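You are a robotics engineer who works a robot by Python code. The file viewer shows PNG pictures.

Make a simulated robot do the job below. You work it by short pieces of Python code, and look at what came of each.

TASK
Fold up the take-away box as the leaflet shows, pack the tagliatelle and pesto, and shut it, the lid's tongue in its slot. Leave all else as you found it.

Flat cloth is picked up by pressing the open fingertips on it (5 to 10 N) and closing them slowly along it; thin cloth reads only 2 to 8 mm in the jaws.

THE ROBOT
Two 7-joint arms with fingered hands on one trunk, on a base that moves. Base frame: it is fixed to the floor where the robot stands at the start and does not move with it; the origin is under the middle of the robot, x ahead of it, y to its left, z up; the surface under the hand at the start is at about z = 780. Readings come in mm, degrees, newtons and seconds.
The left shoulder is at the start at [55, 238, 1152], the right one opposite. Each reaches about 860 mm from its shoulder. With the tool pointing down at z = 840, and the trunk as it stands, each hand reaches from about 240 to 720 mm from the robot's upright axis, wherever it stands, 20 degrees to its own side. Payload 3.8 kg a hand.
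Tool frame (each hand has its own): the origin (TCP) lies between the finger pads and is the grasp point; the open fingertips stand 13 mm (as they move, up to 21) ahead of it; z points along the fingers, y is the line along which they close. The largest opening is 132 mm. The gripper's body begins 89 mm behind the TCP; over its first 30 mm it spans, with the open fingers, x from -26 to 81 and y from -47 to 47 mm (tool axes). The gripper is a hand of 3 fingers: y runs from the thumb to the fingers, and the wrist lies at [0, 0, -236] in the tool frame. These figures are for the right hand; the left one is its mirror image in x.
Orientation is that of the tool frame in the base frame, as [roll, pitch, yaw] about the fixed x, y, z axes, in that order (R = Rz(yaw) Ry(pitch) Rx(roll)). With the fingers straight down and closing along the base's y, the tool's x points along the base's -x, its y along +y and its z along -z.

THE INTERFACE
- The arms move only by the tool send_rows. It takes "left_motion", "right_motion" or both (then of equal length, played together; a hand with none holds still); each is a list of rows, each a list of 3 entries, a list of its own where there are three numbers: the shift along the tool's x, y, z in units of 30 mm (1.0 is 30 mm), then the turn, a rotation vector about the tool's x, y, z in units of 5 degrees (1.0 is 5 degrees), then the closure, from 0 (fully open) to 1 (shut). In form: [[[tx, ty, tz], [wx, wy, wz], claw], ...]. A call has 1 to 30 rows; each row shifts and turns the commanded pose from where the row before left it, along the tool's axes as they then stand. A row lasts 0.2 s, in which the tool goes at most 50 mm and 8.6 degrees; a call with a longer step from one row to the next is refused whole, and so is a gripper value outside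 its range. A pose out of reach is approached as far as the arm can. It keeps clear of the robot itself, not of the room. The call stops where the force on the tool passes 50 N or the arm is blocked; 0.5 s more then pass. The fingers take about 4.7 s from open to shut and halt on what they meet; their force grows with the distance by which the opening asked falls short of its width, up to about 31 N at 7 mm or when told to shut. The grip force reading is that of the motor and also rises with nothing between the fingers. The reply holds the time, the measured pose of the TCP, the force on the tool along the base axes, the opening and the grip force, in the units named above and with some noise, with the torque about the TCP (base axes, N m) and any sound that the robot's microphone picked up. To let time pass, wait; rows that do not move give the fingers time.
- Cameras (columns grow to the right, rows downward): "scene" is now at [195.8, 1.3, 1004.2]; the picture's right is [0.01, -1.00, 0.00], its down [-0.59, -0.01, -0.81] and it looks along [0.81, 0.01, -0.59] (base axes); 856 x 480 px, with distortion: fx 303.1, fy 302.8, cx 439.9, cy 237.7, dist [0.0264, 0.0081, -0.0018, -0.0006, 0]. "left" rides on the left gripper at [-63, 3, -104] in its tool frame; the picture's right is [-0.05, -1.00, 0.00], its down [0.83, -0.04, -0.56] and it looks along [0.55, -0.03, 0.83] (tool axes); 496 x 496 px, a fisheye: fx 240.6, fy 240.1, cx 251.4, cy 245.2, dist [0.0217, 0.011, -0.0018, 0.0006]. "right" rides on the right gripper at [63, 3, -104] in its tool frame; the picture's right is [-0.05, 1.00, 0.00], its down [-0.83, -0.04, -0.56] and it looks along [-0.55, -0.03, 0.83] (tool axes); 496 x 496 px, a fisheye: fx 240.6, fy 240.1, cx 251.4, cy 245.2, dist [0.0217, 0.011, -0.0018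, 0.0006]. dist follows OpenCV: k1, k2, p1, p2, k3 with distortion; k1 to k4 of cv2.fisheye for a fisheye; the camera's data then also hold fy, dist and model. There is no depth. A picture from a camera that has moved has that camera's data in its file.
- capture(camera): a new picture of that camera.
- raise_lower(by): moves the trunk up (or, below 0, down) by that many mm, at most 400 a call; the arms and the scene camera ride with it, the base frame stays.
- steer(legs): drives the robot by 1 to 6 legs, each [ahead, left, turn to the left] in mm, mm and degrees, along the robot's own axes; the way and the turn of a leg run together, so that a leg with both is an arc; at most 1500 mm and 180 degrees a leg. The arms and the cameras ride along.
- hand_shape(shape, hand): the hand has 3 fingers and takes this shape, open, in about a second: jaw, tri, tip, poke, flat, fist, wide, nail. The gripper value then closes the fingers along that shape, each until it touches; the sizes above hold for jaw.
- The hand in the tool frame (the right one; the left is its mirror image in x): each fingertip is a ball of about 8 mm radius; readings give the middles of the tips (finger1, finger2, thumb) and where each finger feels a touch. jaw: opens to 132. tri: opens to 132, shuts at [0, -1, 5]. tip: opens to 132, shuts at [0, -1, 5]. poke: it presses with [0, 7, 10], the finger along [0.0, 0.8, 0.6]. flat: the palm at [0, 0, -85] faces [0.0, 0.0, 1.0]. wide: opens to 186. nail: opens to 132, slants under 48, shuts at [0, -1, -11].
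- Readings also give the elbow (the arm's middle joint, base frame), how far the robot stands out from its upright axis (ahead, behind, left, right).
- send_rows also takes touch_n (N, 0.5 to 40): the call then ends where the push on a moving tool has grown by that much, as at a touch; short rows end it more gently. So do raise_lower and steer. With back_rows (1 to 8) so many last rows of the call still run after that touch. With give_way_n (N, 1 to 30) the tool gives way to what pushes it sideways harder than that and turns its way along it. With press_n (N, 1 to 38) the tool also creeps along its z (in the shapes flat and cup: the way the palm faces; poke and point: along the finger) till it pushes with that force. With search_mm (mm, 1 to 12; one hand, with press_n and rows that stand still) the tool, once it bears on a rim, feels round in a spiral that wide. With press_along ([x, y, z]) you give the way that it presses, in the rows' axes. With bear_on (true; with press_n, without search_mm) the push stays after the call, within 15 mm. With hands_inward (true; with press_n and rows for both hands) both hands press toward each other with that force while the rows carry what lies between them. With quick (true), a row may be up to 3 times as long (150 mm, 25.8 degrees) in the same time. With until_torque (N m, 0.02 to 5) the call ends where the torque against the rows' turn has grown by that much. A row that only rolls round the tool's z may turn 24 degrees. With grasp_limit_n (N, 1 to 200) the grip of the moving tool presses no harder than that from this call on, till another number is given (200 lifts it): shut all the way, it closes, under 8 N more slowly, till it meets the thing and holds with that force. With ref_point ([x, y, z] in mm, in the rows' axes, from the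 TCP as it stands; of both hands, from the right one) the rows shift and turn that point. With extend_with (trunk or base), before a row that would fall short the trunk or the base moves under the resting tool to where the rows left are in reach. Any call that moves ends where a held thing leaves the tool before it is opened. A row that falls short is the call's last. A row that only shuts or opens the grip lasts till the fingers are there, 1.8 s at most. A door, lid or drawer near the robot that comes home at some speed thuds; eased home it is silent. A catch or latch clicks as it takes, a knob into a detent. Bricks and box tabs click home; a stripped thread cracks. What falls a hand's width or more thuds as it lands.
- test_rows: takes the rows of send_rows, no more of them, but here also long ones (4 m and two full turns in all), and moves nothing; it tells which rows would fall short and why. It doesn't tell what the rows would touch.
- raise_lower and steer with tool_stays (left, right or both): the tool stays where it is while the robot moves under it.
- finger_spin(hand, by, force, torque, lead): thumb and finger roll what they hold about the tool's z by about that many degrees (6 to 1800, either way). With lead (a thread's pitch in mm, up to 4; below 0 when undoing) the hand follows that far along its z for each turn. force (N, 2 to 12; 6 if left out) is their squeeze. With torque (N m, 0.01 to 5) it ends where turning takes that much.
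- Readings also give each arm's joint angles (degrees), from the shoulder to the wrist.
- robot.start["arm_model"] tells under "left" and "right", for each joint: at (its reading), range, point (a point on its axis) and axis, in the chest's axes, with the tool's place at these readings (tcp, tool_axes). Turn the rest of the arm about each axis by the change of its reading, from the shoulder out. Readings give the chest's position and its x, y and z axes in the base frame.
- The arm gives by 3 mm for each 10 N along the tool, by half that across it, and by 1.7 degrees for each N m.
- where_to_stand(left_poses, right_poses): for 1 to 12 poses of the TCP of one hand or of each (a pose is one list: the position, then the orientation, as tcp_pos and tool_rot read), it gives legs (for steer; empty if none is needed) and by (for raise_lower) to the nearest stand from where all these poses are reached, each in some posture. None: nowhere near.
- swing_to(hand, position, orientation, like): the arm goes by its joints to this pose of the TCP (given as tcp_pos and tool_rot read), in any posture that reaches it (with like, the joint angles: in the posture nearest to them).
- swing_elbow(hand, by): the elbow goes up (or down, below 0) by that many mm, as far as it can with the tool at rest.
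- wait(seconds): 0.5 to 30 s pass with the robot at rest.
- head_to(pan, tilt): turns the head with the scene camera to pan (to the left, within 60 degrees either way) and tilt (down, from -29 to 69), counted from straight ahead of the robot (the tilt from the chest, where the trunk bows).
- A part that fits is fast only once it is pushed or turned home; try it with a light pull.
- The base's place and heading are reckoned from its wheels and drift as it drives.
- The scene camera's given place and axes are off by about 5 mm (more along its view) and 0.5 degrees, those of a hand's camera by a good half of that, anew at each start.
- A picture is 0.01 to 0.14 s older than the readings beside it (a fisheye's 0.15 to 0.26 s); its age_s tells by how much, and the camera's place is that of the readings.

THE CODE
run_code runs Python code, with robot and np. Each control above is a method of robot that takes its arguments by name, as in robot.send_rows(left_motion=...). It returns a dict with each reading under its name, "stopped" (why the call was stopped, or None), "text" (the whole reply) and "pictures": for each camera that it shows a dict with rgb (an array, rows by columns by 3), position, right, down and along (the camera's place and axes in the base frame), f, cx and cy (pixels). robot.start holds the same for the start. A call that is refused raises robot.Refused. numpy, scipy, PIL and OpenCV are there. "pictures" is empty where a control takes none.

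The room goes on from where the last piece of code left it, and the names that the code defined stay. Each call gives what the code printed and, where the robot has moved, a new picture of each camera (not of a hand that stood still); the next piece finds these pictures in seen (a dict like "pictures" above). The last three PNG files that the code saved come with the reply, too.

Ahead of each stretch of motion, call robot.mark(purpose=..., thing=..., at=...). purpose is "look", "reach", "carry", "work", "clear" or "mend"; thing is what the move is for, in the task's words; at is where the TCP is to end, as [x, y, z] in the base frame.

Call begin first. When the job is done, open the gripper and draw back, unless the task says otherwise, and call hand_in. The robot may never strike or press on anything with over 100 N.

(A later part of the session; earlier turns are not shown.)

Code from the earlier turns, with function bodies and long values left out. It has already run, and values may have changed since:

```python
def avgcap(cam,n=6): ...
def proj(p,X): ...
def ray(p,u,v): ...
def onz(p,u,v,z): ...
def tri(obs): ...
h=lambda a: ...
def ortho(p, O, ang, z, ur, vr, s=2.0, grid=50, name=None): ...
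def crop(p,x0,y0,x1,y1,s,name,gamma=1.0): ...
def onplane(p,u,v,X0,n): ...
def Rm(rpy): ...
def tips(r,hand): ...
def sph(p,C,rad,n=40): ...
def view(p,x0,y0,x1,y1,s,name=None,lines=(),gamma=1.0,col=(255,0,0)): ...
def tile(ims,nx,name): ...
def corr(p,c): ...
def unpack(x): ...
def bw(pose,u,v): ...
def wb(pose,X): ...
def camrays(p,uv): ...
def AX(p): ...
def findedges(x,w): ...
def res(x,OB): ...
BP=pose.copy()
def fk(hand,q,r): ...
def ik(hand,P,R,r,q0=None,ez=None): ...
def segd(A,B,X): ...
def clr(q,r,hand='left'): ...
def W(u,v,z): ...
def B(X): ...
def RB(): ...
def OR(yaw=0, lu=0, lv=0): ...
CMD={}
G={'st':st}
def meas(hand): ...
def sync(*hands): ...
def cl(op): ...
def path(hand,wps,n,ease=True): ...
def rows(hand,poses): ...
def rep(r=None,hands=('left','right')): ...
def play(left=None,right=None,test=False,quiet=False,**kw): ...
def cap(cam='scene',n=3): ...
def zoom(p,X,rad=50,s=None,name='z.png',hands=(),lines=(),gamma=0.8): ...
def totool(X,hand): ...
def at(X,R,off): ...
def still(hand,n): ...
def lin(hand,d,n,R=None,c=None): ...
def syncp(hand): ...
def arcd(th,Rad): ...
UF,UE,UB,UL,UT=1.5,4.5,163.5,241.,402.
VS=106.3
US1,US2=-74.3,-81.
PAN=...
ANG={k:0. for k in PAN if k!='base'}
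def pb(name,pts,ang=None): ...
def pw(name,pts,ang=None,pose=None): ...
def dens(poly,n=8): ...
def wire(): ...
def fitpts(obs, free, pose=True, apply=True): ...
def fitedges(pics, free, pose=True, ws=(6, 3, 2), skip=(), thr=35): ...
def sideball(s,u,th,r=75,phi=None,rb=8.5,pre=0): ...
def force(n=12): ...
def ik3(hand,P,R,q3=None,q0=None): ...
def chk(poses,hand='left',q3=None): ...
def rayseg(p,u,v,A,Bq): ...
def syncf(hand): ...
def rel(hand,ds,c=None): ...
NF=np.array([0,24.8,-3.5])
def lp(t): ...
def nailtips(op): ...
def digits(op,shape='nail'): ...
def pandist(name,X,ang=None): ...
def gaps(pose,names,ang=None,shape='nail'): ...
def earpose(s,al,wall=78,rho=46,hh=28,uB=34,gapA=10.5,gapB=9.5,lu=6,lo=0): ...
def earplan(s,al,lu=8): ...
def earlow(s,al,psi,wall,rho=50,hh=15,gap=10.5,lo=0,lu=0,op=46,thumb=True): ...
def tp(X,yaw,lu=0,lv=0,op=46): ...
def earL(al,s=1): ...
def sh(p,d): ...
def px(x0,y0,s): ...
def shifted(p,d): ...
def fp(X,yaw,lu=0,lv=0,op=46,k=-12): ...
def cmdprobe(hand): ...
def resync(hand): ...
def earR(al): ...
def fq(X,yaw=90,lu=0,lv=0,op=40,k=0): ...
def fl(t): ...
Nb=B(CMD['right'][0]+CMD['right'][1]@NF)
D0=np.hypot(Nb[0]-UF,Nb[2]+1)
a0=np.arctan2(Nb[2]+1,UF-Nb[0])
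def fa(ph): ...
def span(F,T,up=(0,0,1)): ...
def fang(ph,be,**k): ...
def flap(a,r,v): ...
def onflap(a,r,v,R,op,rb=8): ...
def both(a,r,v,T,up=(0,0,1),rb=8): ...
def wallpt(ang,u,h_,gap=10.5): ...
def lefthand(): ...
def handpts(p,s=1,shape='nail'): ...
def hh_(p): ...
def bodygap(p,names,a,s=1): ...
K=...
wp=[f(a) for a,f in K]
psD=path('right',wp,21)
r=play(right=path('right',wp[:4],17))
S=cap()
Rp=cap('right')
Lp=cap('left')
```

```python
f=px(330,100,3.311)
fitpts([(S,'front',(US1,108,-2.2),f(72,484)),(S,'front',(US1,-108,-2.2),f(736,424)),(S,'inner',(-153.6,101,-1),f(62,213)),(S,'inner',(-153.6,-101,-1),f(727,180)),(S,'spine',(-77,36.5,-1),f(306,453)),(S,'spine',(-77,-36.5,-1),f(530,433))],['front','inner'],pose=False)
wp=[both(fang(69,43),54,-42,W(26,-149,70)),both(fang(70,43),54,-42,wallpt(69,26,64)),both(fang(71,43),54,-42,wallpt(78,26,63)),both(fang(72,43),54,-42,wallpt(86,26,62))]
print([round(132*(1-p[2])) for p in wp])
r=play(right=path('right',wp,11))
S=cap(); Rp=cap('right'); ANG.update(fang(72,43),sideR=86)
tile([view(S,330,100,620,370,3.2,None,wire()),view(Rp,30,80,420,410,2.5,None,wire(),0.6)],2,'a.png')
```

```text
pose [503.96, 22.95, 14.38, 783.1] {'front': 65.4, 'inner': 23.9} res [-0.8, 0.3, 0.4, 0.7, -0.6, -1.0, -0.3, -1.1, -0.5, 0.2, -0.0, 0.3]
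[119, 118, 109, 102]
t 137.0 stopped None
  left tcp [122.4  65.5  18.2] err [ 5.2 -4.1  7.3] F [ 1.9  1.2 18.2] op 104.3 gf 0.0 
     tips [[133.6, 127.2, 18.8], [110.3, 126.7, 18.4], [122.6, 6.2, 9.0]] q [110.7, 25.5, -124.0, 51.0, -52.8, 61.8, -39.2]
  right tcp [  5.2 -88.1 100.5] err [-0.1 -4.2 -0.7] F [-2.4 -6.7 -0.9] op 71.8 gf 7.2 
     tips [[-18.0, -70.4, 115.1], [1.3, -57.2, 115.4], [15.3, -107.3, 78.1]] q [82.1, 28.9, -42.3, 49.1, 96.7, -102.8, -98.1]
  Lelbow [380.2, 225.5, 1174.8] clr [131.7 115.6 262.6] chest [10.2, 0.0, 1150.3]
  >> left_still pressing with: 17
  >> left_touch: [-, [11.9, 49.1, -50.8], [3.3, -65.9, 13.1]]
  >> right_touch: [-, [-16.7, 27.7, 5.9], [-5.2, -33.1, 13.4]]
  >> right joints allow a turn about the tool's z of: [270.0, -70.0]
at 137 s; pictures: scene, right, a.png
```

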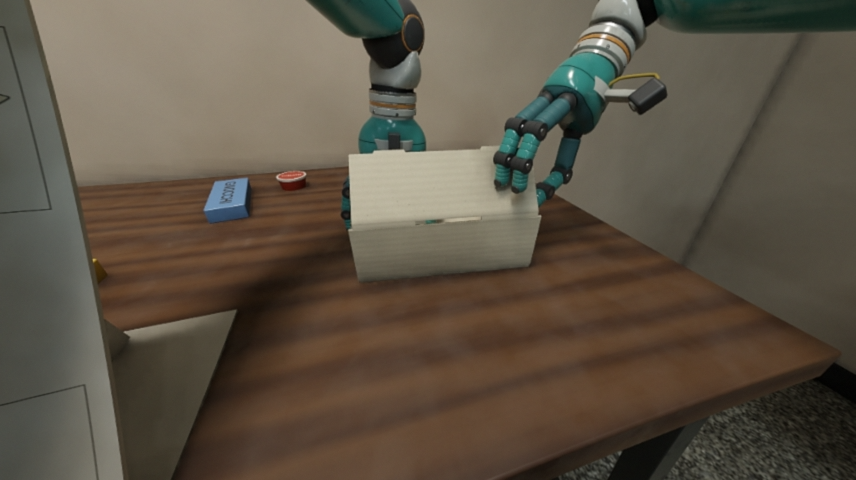

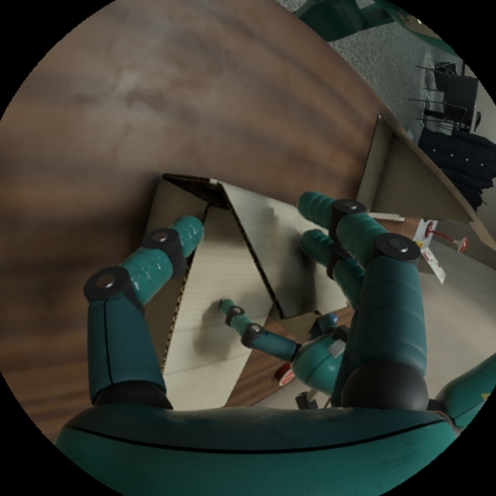

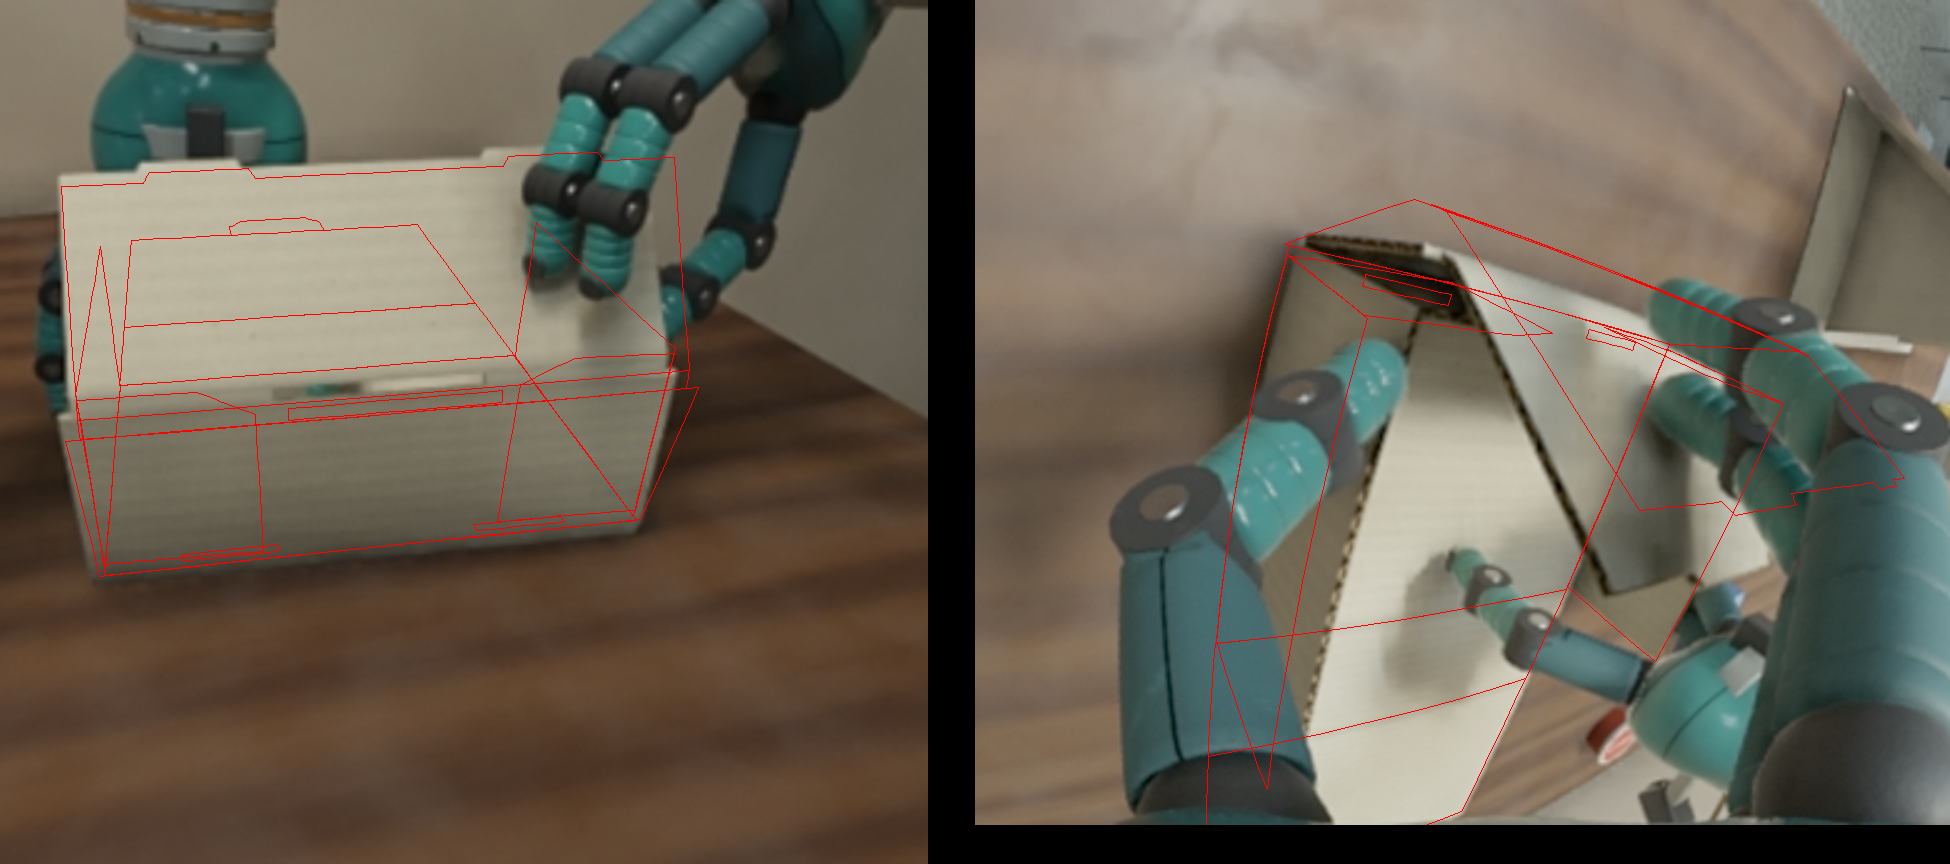

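```python
print(G['st']['right_fingertips'])
Lp=cap('left'); f=px(330,100,3.2); g=px(30-975/2.5,80,2.5)
ANG.update(front=82,sideR=95)
fitpts([(S,'front',(UF,108,-2.2),f(97,581)),(S,'front',(UF,-108,-2.2),f(637,532)),(S,'front',(US1,108,-2.2),f(59,417)),(S,'front',(US1,-108,-2.2),f(680,370)),(S,'inner',(-153.6,101,-1),f(59,177)),(S,'spine',(-77,36.5,-1),f(273,393)),(S,'spine',(-77,-36.5,-1),f(484,377)),
(Rp,'front',(US1,-108,-1),g(1425,249)),(Rp,'inner',(-153.6,-101,-1),g(1608,594)),(Rp,'sideR',(UE,-181.4,-1),g(1420,314)),(Rp,'sideL',(161.5,181.4,0),g(1657,657)),(Rp,'base',(UB,106.7,0),g(1567,588))],['front','inner','sideR'])
tile([view(S,330,100,620,370,3.2,None,wire()),view(Rp,30,80,420,410,2.5,None,wire(),0.6),view(Lp,0,80,496,440,1.9,None,wire(),0.6)],2,'a.png')
```

```text
[[11.8, 30.0, 5.0], [-11.5, 32.0, 6.2], [0.4, -30.9, 4.2]]
pose [501.41, 25.89, 13.59, 783.1] {'front': 81.9, 'inner': 16.4, 'sideR': 93.3} res [-2.1, 0.2, 0.3, -1.0, -1.1, 0.8, 0.2, 0.9, -0.8, -1.7, 0.3, -0.1, 0.1, 0.0, -1.2, -2.2, 0.4, 2.0, 0.0, -0.2, -0.1, 1.4, 0.5, 0.2]
at 137 s; pictures: a.png
```

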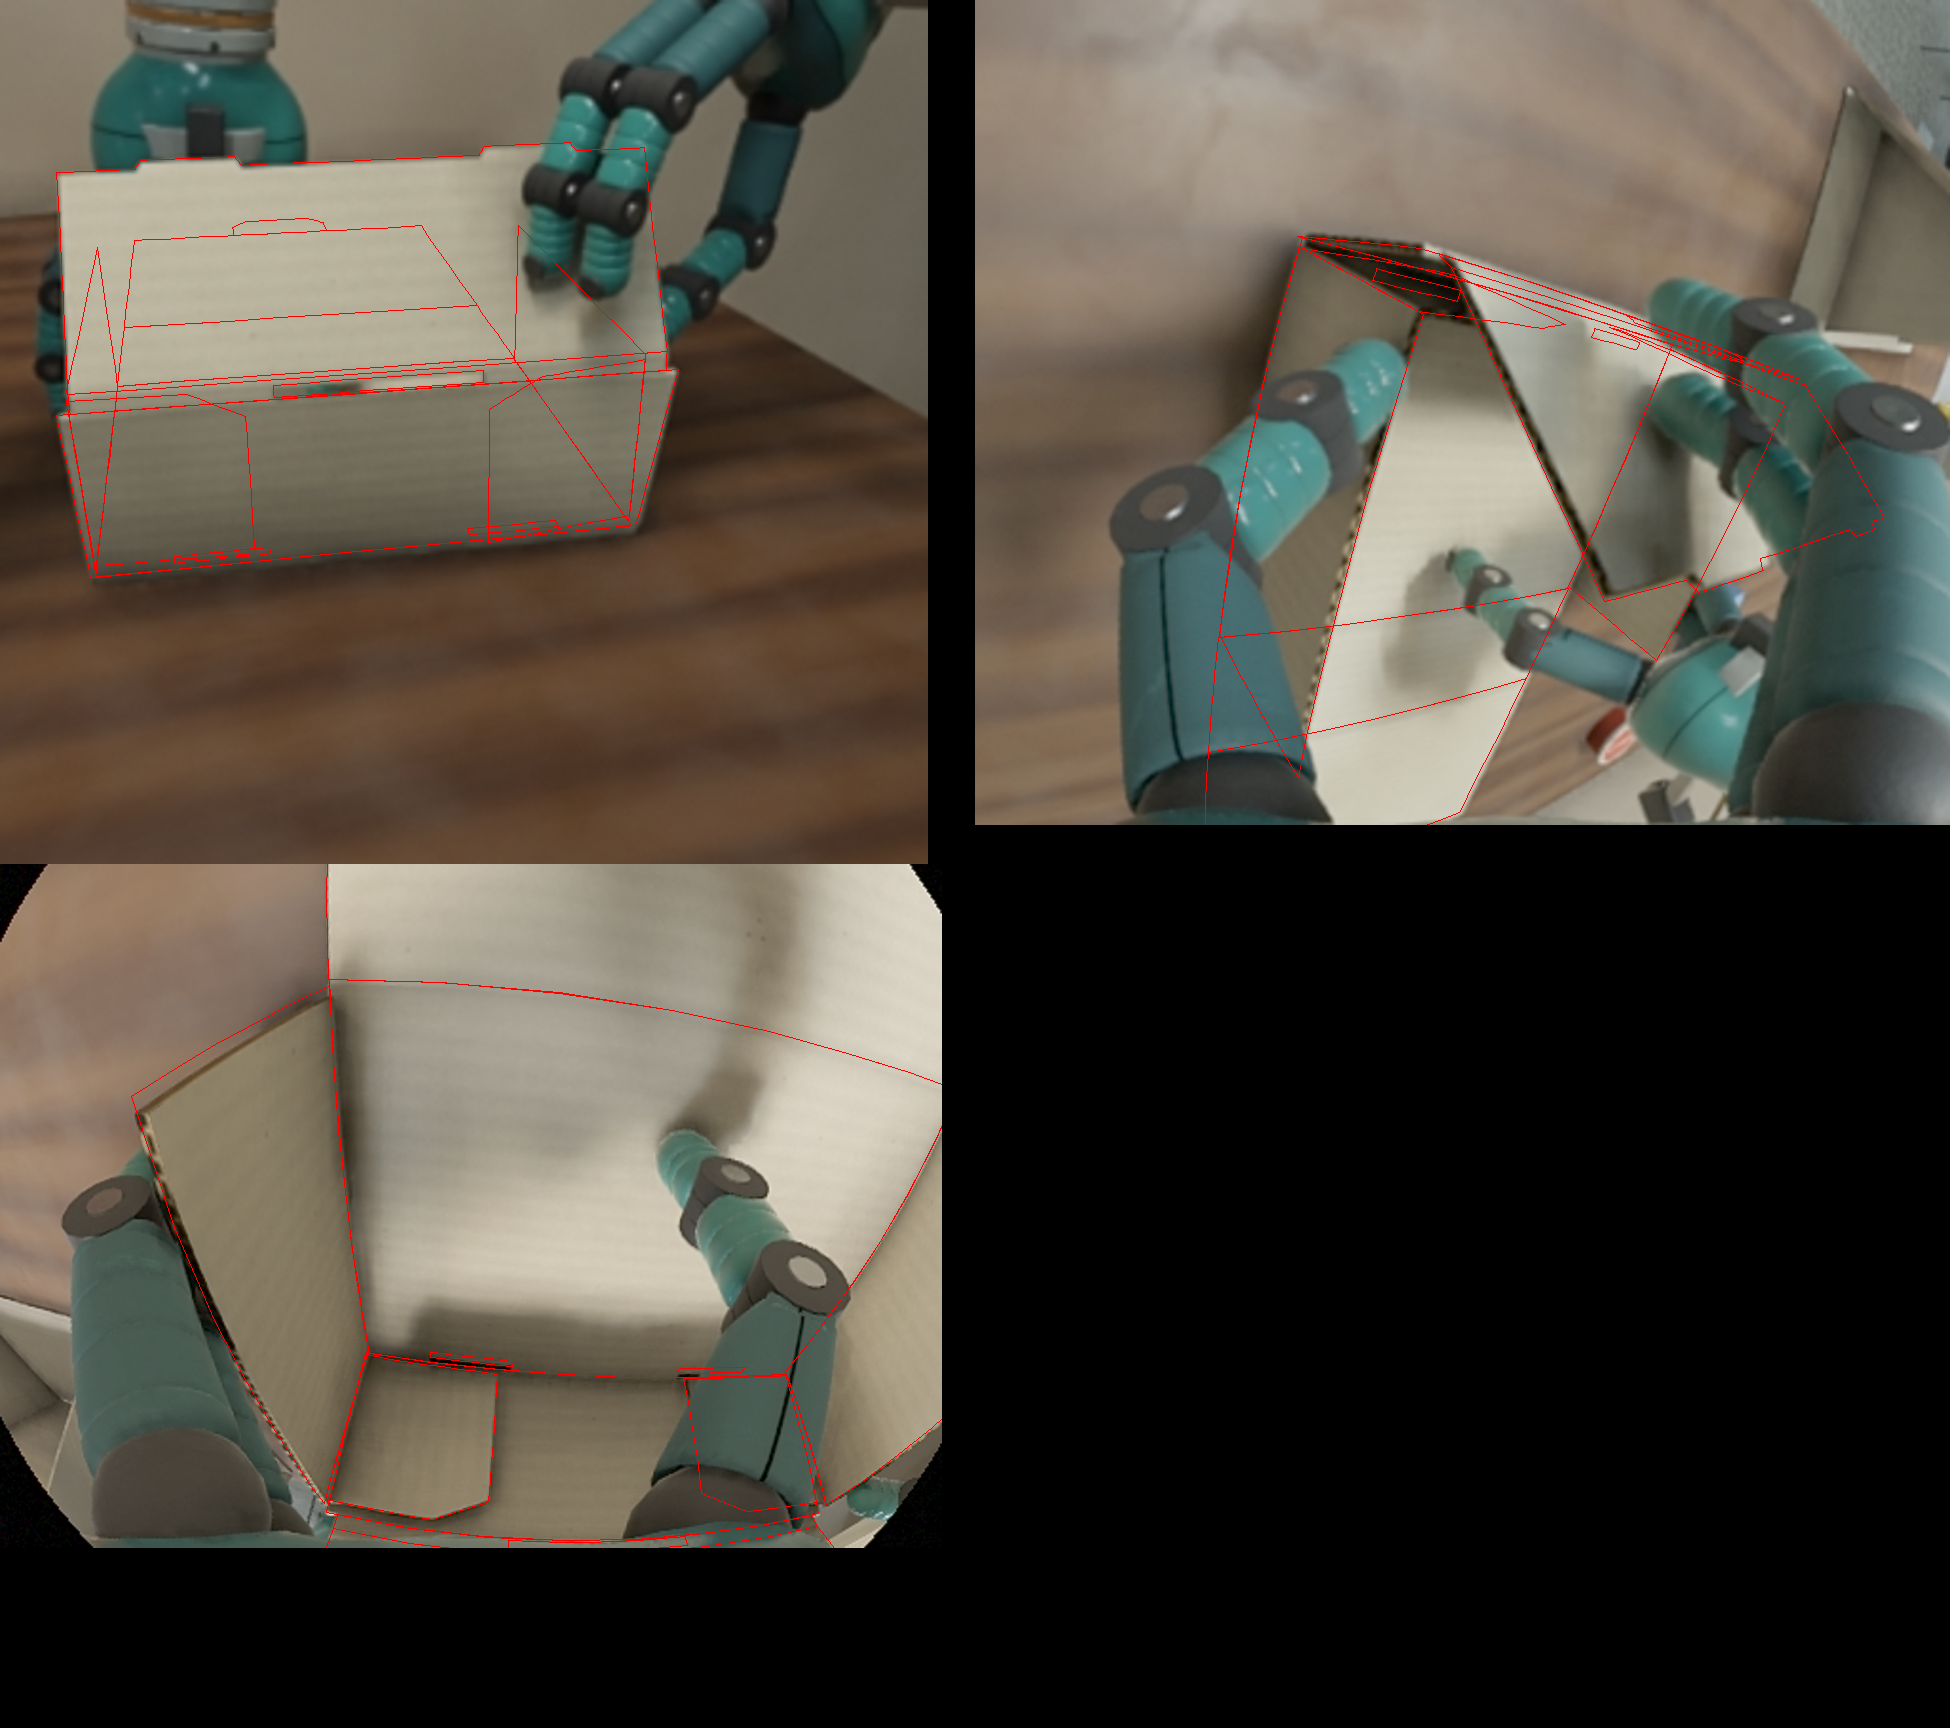

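```python
robot.mark(purpose="mend", thing="take-away box: ease the squeeze on the right wall", at=meas('right')[0].tolist())
r=play(right=[(CMD['right'][0],CMD['right'][1],cl(110))]*2); print(r['right_fingertips'])
```

```text
t 139.1 stopped None
  left tcp [123.2  65.7  19.1] err [ 5.1 -2.1  8.2] F [ 2.3  3.2 18.8] op 104.5 gf 0.1 
     tips [[133.5, 127.6, 19.8], [110.2, 126.7, 19.5], [124.6, 5.2, 9.4]] q [110.7, 25.4, -124.0, 50.9, -52.9, 61.9, -39.3]
  right tcp [  9.1 -87.5 102.5] err [ 0.8 -0.2  1.3] F [-0.4 -0.5  0.6] op 110.5 gf 0.2 
     tips [[-27.5, -49.0, 137.2], [-7.6, -34.7, 139.4], [33.6, -128.9, 59.4]] q [82.1, 28.7, -42.3, 49.3, 96.9, -102.6, -98.1]
  Lelbow [380.2, 225.5, 1174.8] clr [131.1 115.2 262.9] chest [10.3, 0.1, 1149.9]
  >> left_mean force: [0.98, 2.81, 17.5]
  >> left_still pressing with: 17
  >> left_touch: [-, [12.2, 48.4, -51.3], [2.9, -67.0, 13.6]]
  >> right_mean force: [-0.86, -0.44, 0.4]
  >> right_touch: [-, [-16.4, 61.5, -0.3], -]
  >> right joints allow a turn about the tool's z of: [270.0, -70.0]
[[12.5, 62.0, 4.8], [-11.9, 65.3, 4.7], [-0.5, -64.5, 3.9]]
at 139 s; pictures: scene, right
```

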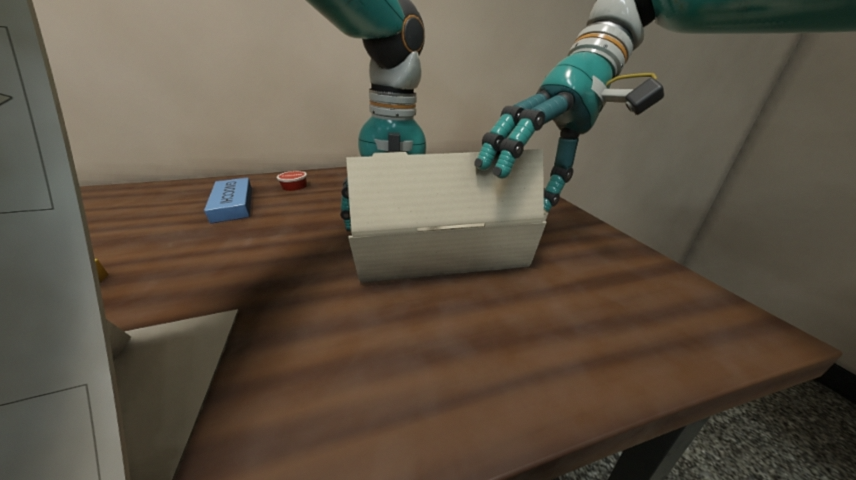

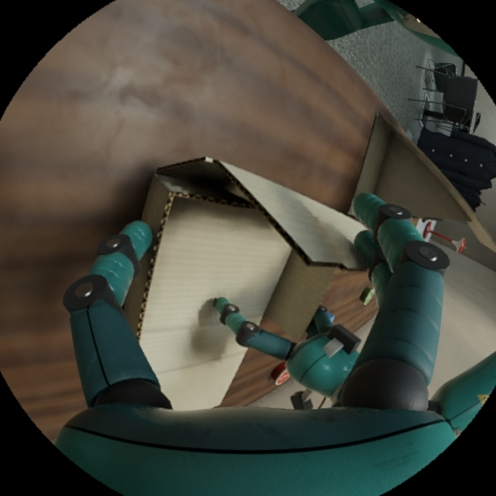

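```python
S=cap(); Rp=cap('right'); Lp=cap('left'); ANG.update(fang(73,44),sideR=81)
fitedges([S,Rp,Lp],['front','inner','sideR'],skip=('sideL','earL','earR'),ws=(5,3,2))
tile([view(S,330,100,620,370,3.2,None,wire()),view(Rp,30,80,420,410,2.5,None,wire(),0.6)],2,'a.png')
from scipy.optimize import brentq
OP=110
def both2(a,r_,T,up=(0,0,1)):
    v=brentq(lambda v:132*(1-both(a,r_,v,T,up)[2])-OP,-70,11)
    p=both(a,r_,v,T,up); return (p[0],p[1],cl(OP)),v
def foldpose(ph,be,wall=89):
    I=lambda xs,ys:float(np.interp(ph+be,xs,ys))
    a=fang(ph,be,sideR=wall)
    p,v=both2(a,I([120,150,180,200],[56,54,51,53]),wallpt(wall,I([120,135,180,200],[36,42,92,100]),I([130,200],[60,36])))
    return p,v,a
for ph,be in ((75,43),(82,43),(89,43),(90,55),(90,70),(90,85),(90,100),(90,110)):
    p,v,a=foldpose(ph,be); print(ph,be,B(p[0]),round(v),B(p[0]-236*p[1][:,2]),gaps(p,['inner','sideR'],a),hh_(p),bodygap(p,['inner','sideR'],a), round(float((pandist('inner',lefthand()[0],a)-lefthand()[1]).min())))
psE=path('right',[foldpose(76,43)[0],foldpose(89,43)[0]]+[foldpose(90,b)[0] for b in (55,70,85,100,110)],24); play(right=psE,test=True)
```

```text
pose [497.9, 24.52, 13.48, 783.1] {'front': 76.5, 'inner': 19.1, 'sideR': 76.7} n [37, 48, 11] med 0.17 {'front': 38, 'inner': 11, 'sideR': 13}
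75 43 [ 14.3 -76.4 101.8] -30 [  80.7 -203.3  289.4] {'inner': ['19@0', '0@0', '45@13'], 'sideR': ['89@0', '95@0', '0@0']} 93 [37, 83] 54
82 43 [ 23.1 -73.5 101.9] -24 [  68.7 -209.4  289.3] {'inner': ['19@0', '0@0', '37@13'], 'sideR': ['93@0', '98@0', '0@0']} 78 [36, 84] 36
89 43 [ 32.4 -71.1 100.4] -19 [  57.2 -209.2  290.2] {'inner': ['18@0', '0@0', '35@12'], 'sideR': ['96@0', '100@0', '0@0']} 64 [37, 83] 18
90 55 [ 45.3 -69.4  94.1] -16 [  66.5 -200.4  289.2] {'inner': ['14@0', '0@0', '32@11'], 'sideR': ['95@0', '98@12', '0@0']} 55 [41, 79] 5
90 70 [ 58.9 -66.9  85. ] -12 [  83.5 -181.7  289.8] {'inner': ['8@0', '0@0', '28@10'], 'sideR': ['91@12', '93@12', '0@0']} 46 [46, 73] 8
90 85 [ 70.2 -65.   74.9] -9 [  99.  -158.4  289.7] {'inner': ['2@0', '0@0', '25@5'], 'sideR': ['86@12', '89@13', '-0@0']} 39 [56, 66] 24
90 100 [ 76.8 -64.   66.2] -8 [ 105.1 -142.9  286.8] {'inner': ['0@0', '4@0', '24@2'], 'sideR': ['81@12', '85@13', '-0@0']} 36 [70, 60] 29
90 110 [ 79.7 -63.3  60.6] -7 [ 106.3 -134.1  284.2] {'inner': ['0@0', '8@0', '25@1'], 'sideR': ['78@13', '82@14', '-0@0']} 35 [69, 56] 34
every row is in reach
right fingertips at the last pose, as now bent (base frame): [[547.0, 25.0, 859.0], [564.0, 41.0, 861.0], [623.0, -67.0, 819.0]]
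at 139 s; pictures: scene, a.png
```

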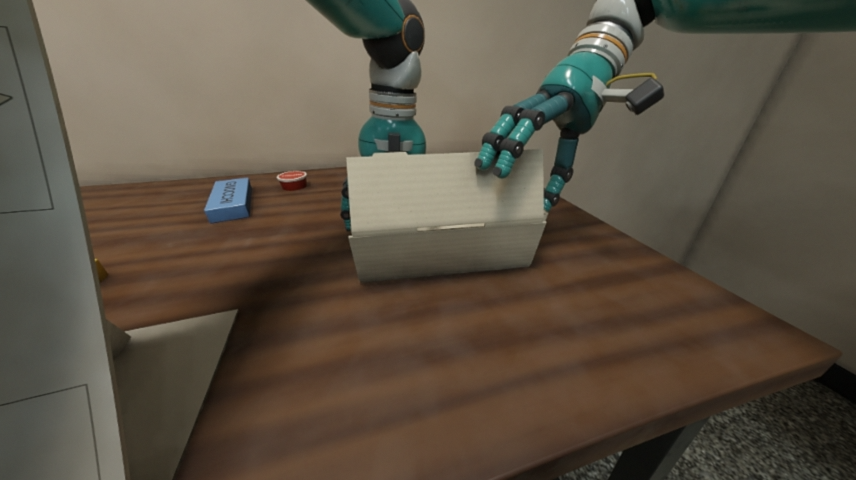

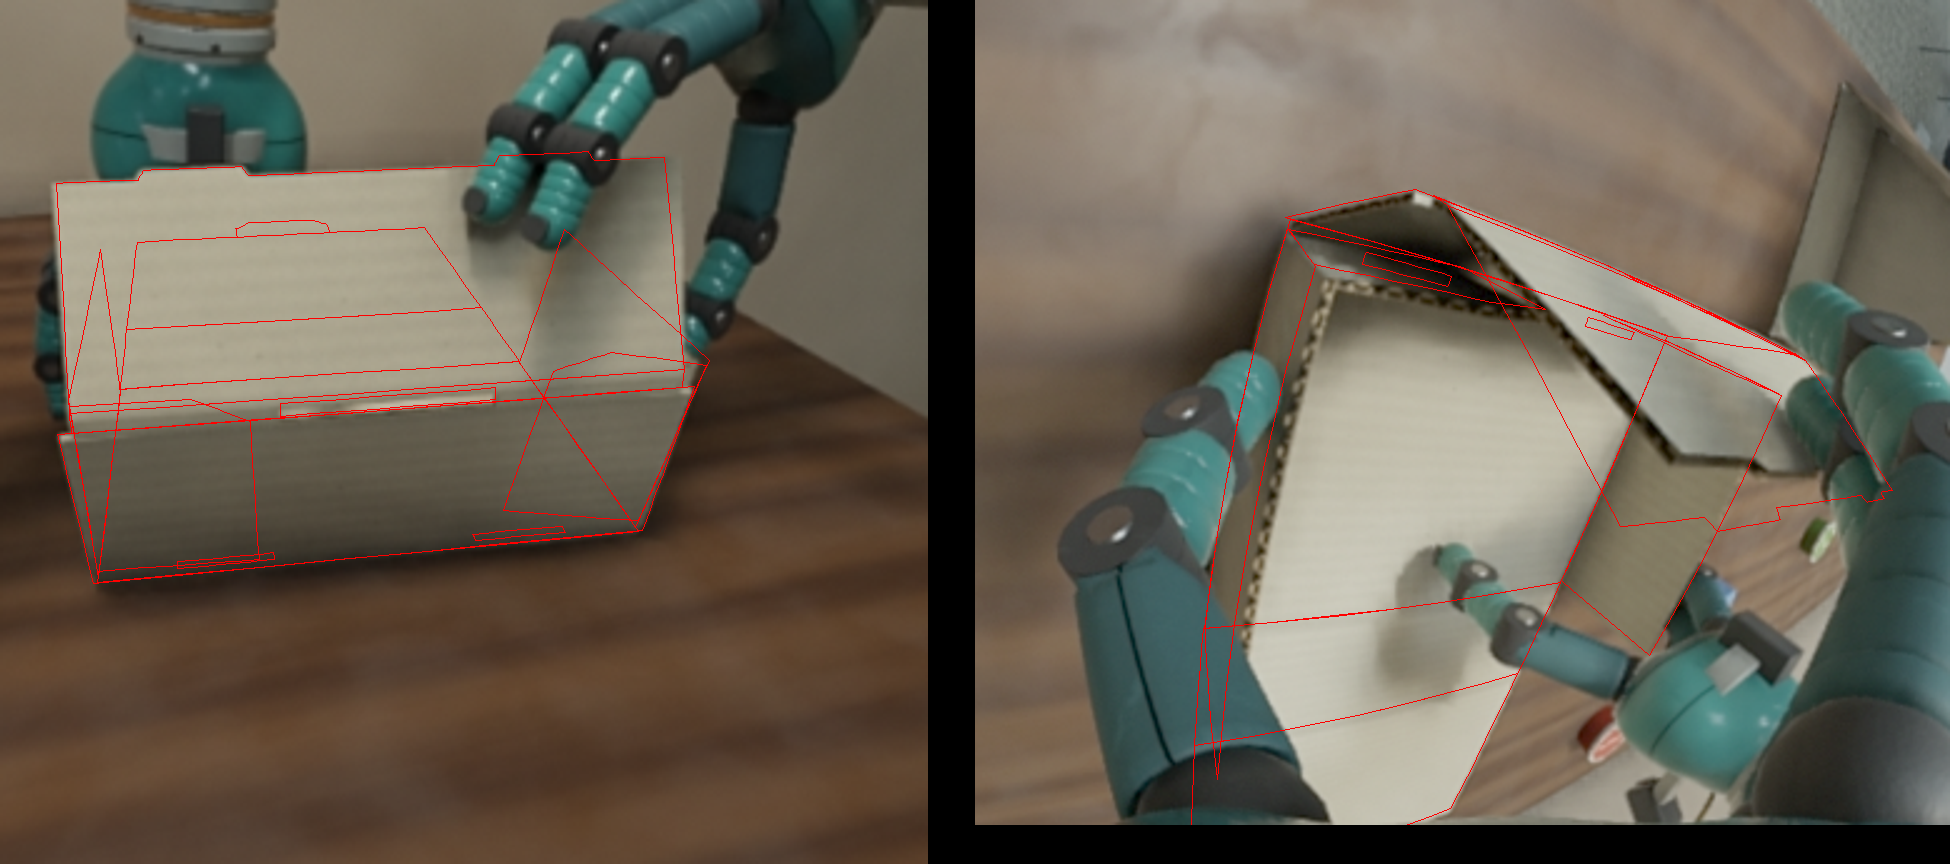

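```python
import inspect
BP[:]=[501.41,25.89,13.59,783.1]
ANG.update(front=74,spine=20.8,inner=19.2,sideR=80)
S=cap('scene');Lc=cap('left');Rc=cap('right')
view(S,150,60,700,480,2.6,'s.png',wire())
view(Rc,0,0,496,496,2.4,'r.png',wire())
view(Lc,0,0,496,496,2.4,'l.png',wire())
print(G['st']['text'])
```

```text
time: 139.1
left_tcp_pos: [605.7, 118.7, 802.2]
left_tool_rot: [174.9, 0.4, -165.4]
left_force: [1.5, 3.7, 18.8]
left_mean force: [0.98, 2.81, 17.5]
left_still pressing with: 17
left_moment: [-1.1, -0.25, 0.06]
left_opening: 104.5
left_gripper_force: 0.1
left_shape: nail
left_fingertips: [[-11.4, 61.5, 4.9], [11.9, 61.0, 5.0], [-0.3, -61.2, 4.3]]
left_touch: [-, [12.2, 48.4, -51.3], [2.9, -67.0, 13.6]]
left_joint angles: [110.7, 25.4, -124.0, 50.9, -52.9, 61.9, -39.3]
left_elbow: [380.2, 225.5, 1174.8]
right_tcp_pos: [530.8, -57.0, 885.6]
right_tool_rot: [141.6, 0.2, -136.6]
right_force: [-0.3, -0.6, 0.6]
right_mean force: [-0.86, -0.44, 0.4]
right_moment: [0.03, 0.0, 0.05]
right_opening: 110.5
right_gripper_force: 0.2
right_shape: nail
right_fingertips: [[12.5, 62.0, 4.8], [-11.9, 65.3, 4.7], [-0.5, -64.5, 3.9]]
right_touch: [-, [-16.4, 61.5, -0.3], -]
right_joint angles: [82.1, 28.7, -42.3, 49.3, 96.9, -102.6, -98.1]
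right_elbow: [358.9, -286.7, 1060.4]
right joints allow a turn about the tool's z of: [270.0, -70.0]
trunk travel left (down, up): [-445.0, 36.0]
robot x, y, heading: [-1.3, 2.3, 0.0]
stands out: [694.0, 280.0, 306.0, 366.0]
chest position: [10.3, 0.1, 1149.9]
chest axes: [[0.9609, 0.0, -0.2768], [-0.0001, 1.0, -0.0002], [0.2768, 0.0002, 0.9609]]
head pan, tilt: [5.1, 30.0]
at 139 s; pictures: s.png, r.png, l.png
```

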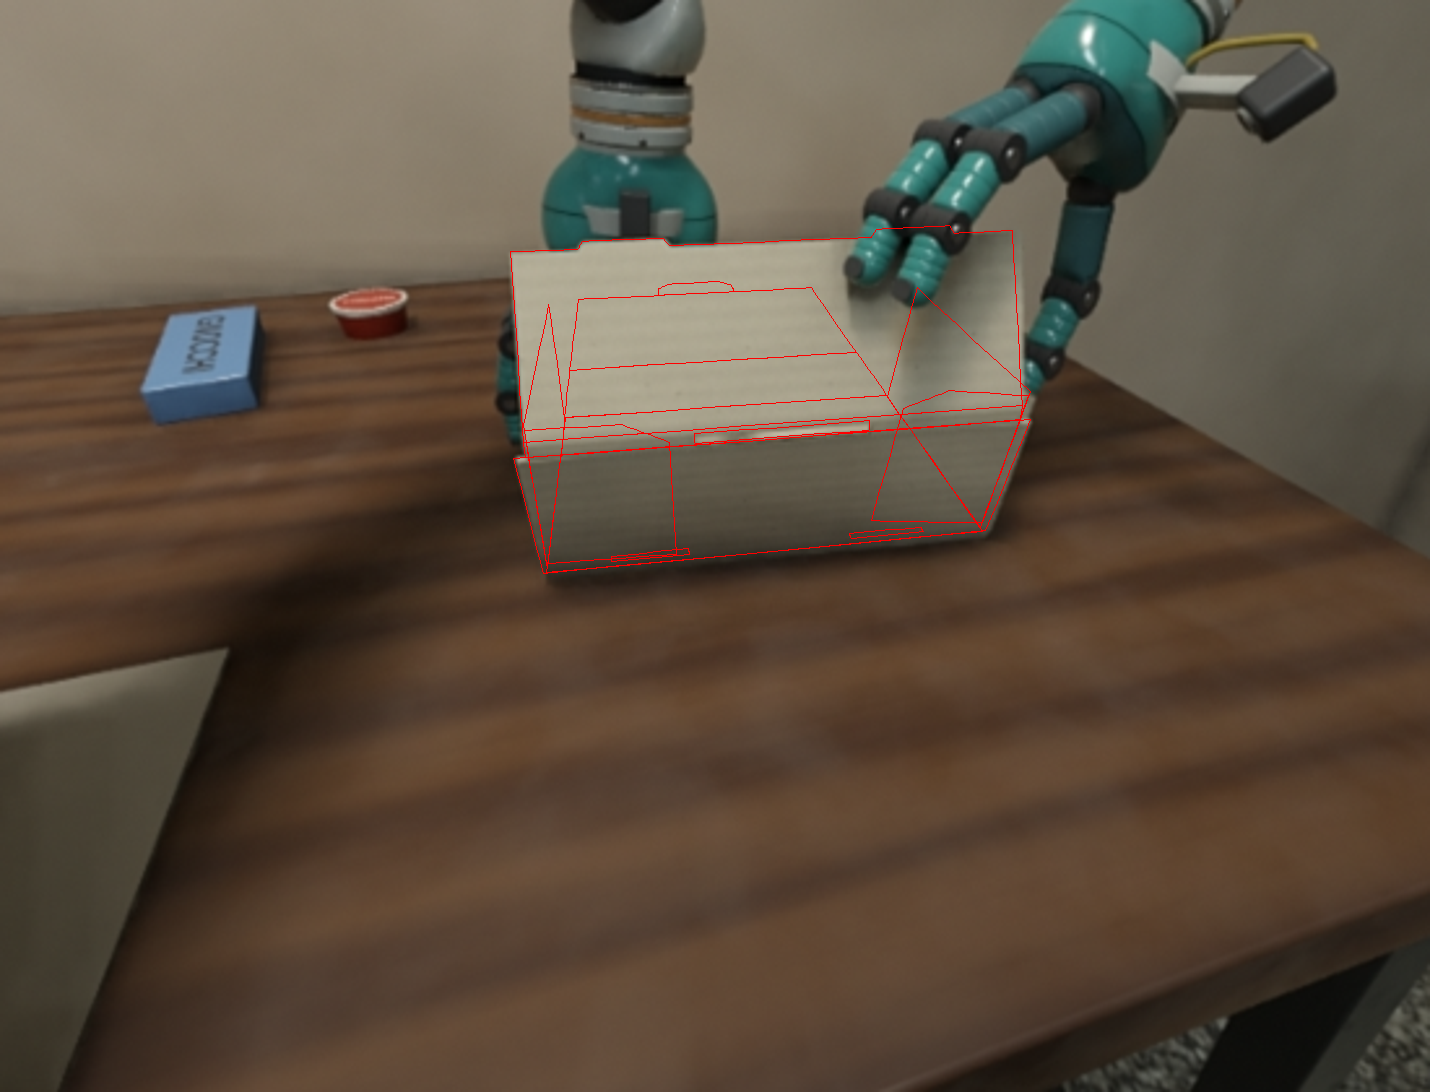

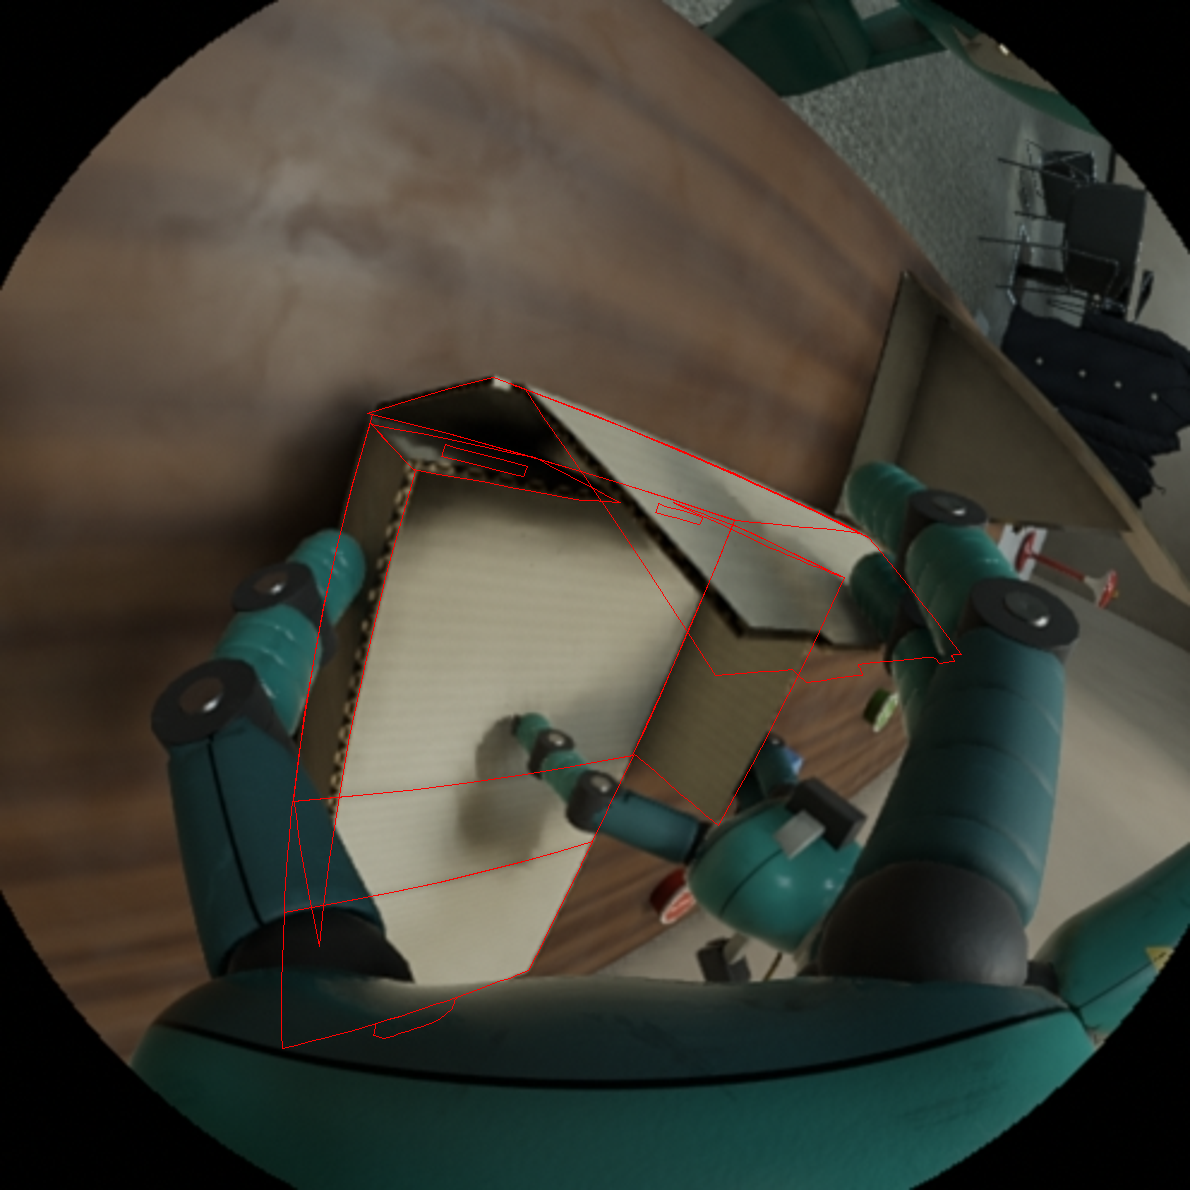

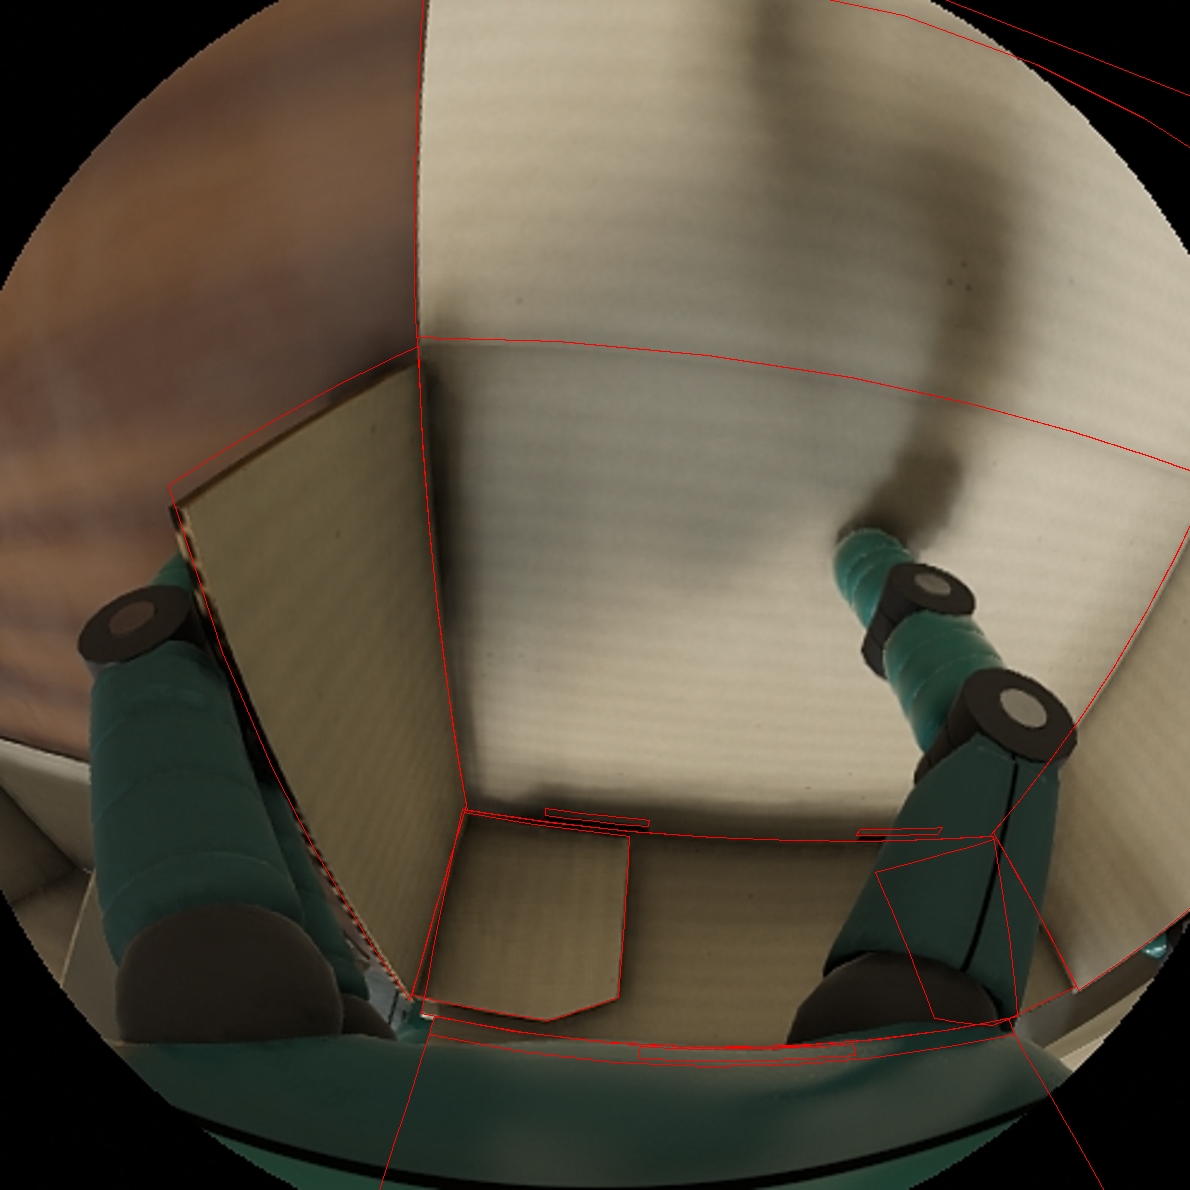

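```python
print(PAN['inner'][3],PAN['front'][3],PAN['spine'][3],PAN['sideL'][3],PAN['earL'][3],PAN['earR'][3])
ps_=px(150,60,2.6); ph_=px(0,0,2.4)
obs=[(S,'inner',(-153.6,101),ps_(511,252)),(S,'inner',(-153.6,-101),ps_(1014,230)),
     (S,'front',(-74.3,108,-2.2),ps_(513,459)),(S,'front',(-74.3,-108,-2.2),ps_(1033,421)),
     (S,'front',(1.5,108,-2.2),ps_(543,575)),(S,'front',(1.5,-108,-2.2),ps_(988,537)),
     (Rc,'inner',(-153.6,-101,-1.1),ph_(742,632)),(Rc,'front',(-74.3,-108,-1.1),ph_(492,379)),
     (Rc,'sideR',(4.5,-181.3,-1.1),ph_(412,468)),(Rc,'lid',(402,106.7),ph_(529,971)),
     (Lc,'sideL',(161.5,181.3,-1.1),ph_(177,508)),(Lc,'sideL',(161.5,106.3),ph_(420,360)),(Lc,'sideL',(4.5,106.3),ph_(466,815)),
     (Lc,'sideR',(4.5,-181.3),ph_(1075,992))]
fitpts(obs,['front','inner','sideR','sideL'])
view(S,300,110,600,320,4.5,'s.png',wire())
view(Rc,100,120,420,440,3.6,'r.png',wire())
view(Lc,40,120,496,460,2.8,'l.png',wire(),gamma=0.7)
print(B(tips(G['st'],'right')).round(1),B(tips(G['st'],'left')).round(1))
```

```text
[(-81.0, -103.5), (-153.6, -101), (-153.6, -76), (-156.6, -74), (-156.6, -43), (-153.6, -41), (-153.6, 41), (-156.6, 43), (-156.6, 74), (-153.6, 76), (-153.6, 101), (-81.0, 103.5)] [(1.5, -108), (-74.3, -108), (-74.3, 108), (1.5, 108)] [(-74.3, -103.5), (-81.0, -103.5), (-81.0, 103.5), (-74.3, 103.5)] [(4.5, 106.3), (4.5, 181.4), (161.5, 181.4), (161.5, 106.3)] [(4.5, 109.3), (-55.8, 109.3), (-55.8, 169.5), (-36, 179.4), (4.5, 179.4)] [(4.5, -109.3), (-55.8, -109.3), (-55.8, -169.5), (-36, -179.4), (4.5, -179.4)]
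pose [499.76, 24.78, 13.98, 783.1] {'front': 74.8, 'inner': 14.2, 'sideR': 80.7, 'sideL': 91.4} res [-0.5, -0.6, 2.4, -0.9, 0.8, 1.9, 0.5, 0.4, 0.5, 2.1, 0.7, -0.6, 1.1, 5.9, 0.2, -3.4, 0.4, -0.9, 0.9, -1.3, 0.0, -0.3, -1.4, -0.8, 1.2, -2.1, 0.5, 0.1]
[[ -26.   -48.1  137.2]
 [  -6.   -34.   139.4]
 [  34.6 -128.5   59.4]] [[136.2 127.4  19.8]
 [112.9 126.6  19.5]
 [126.5   5.    9.4]]
at 139 s; pictures: s.png, r.png, l.png
```

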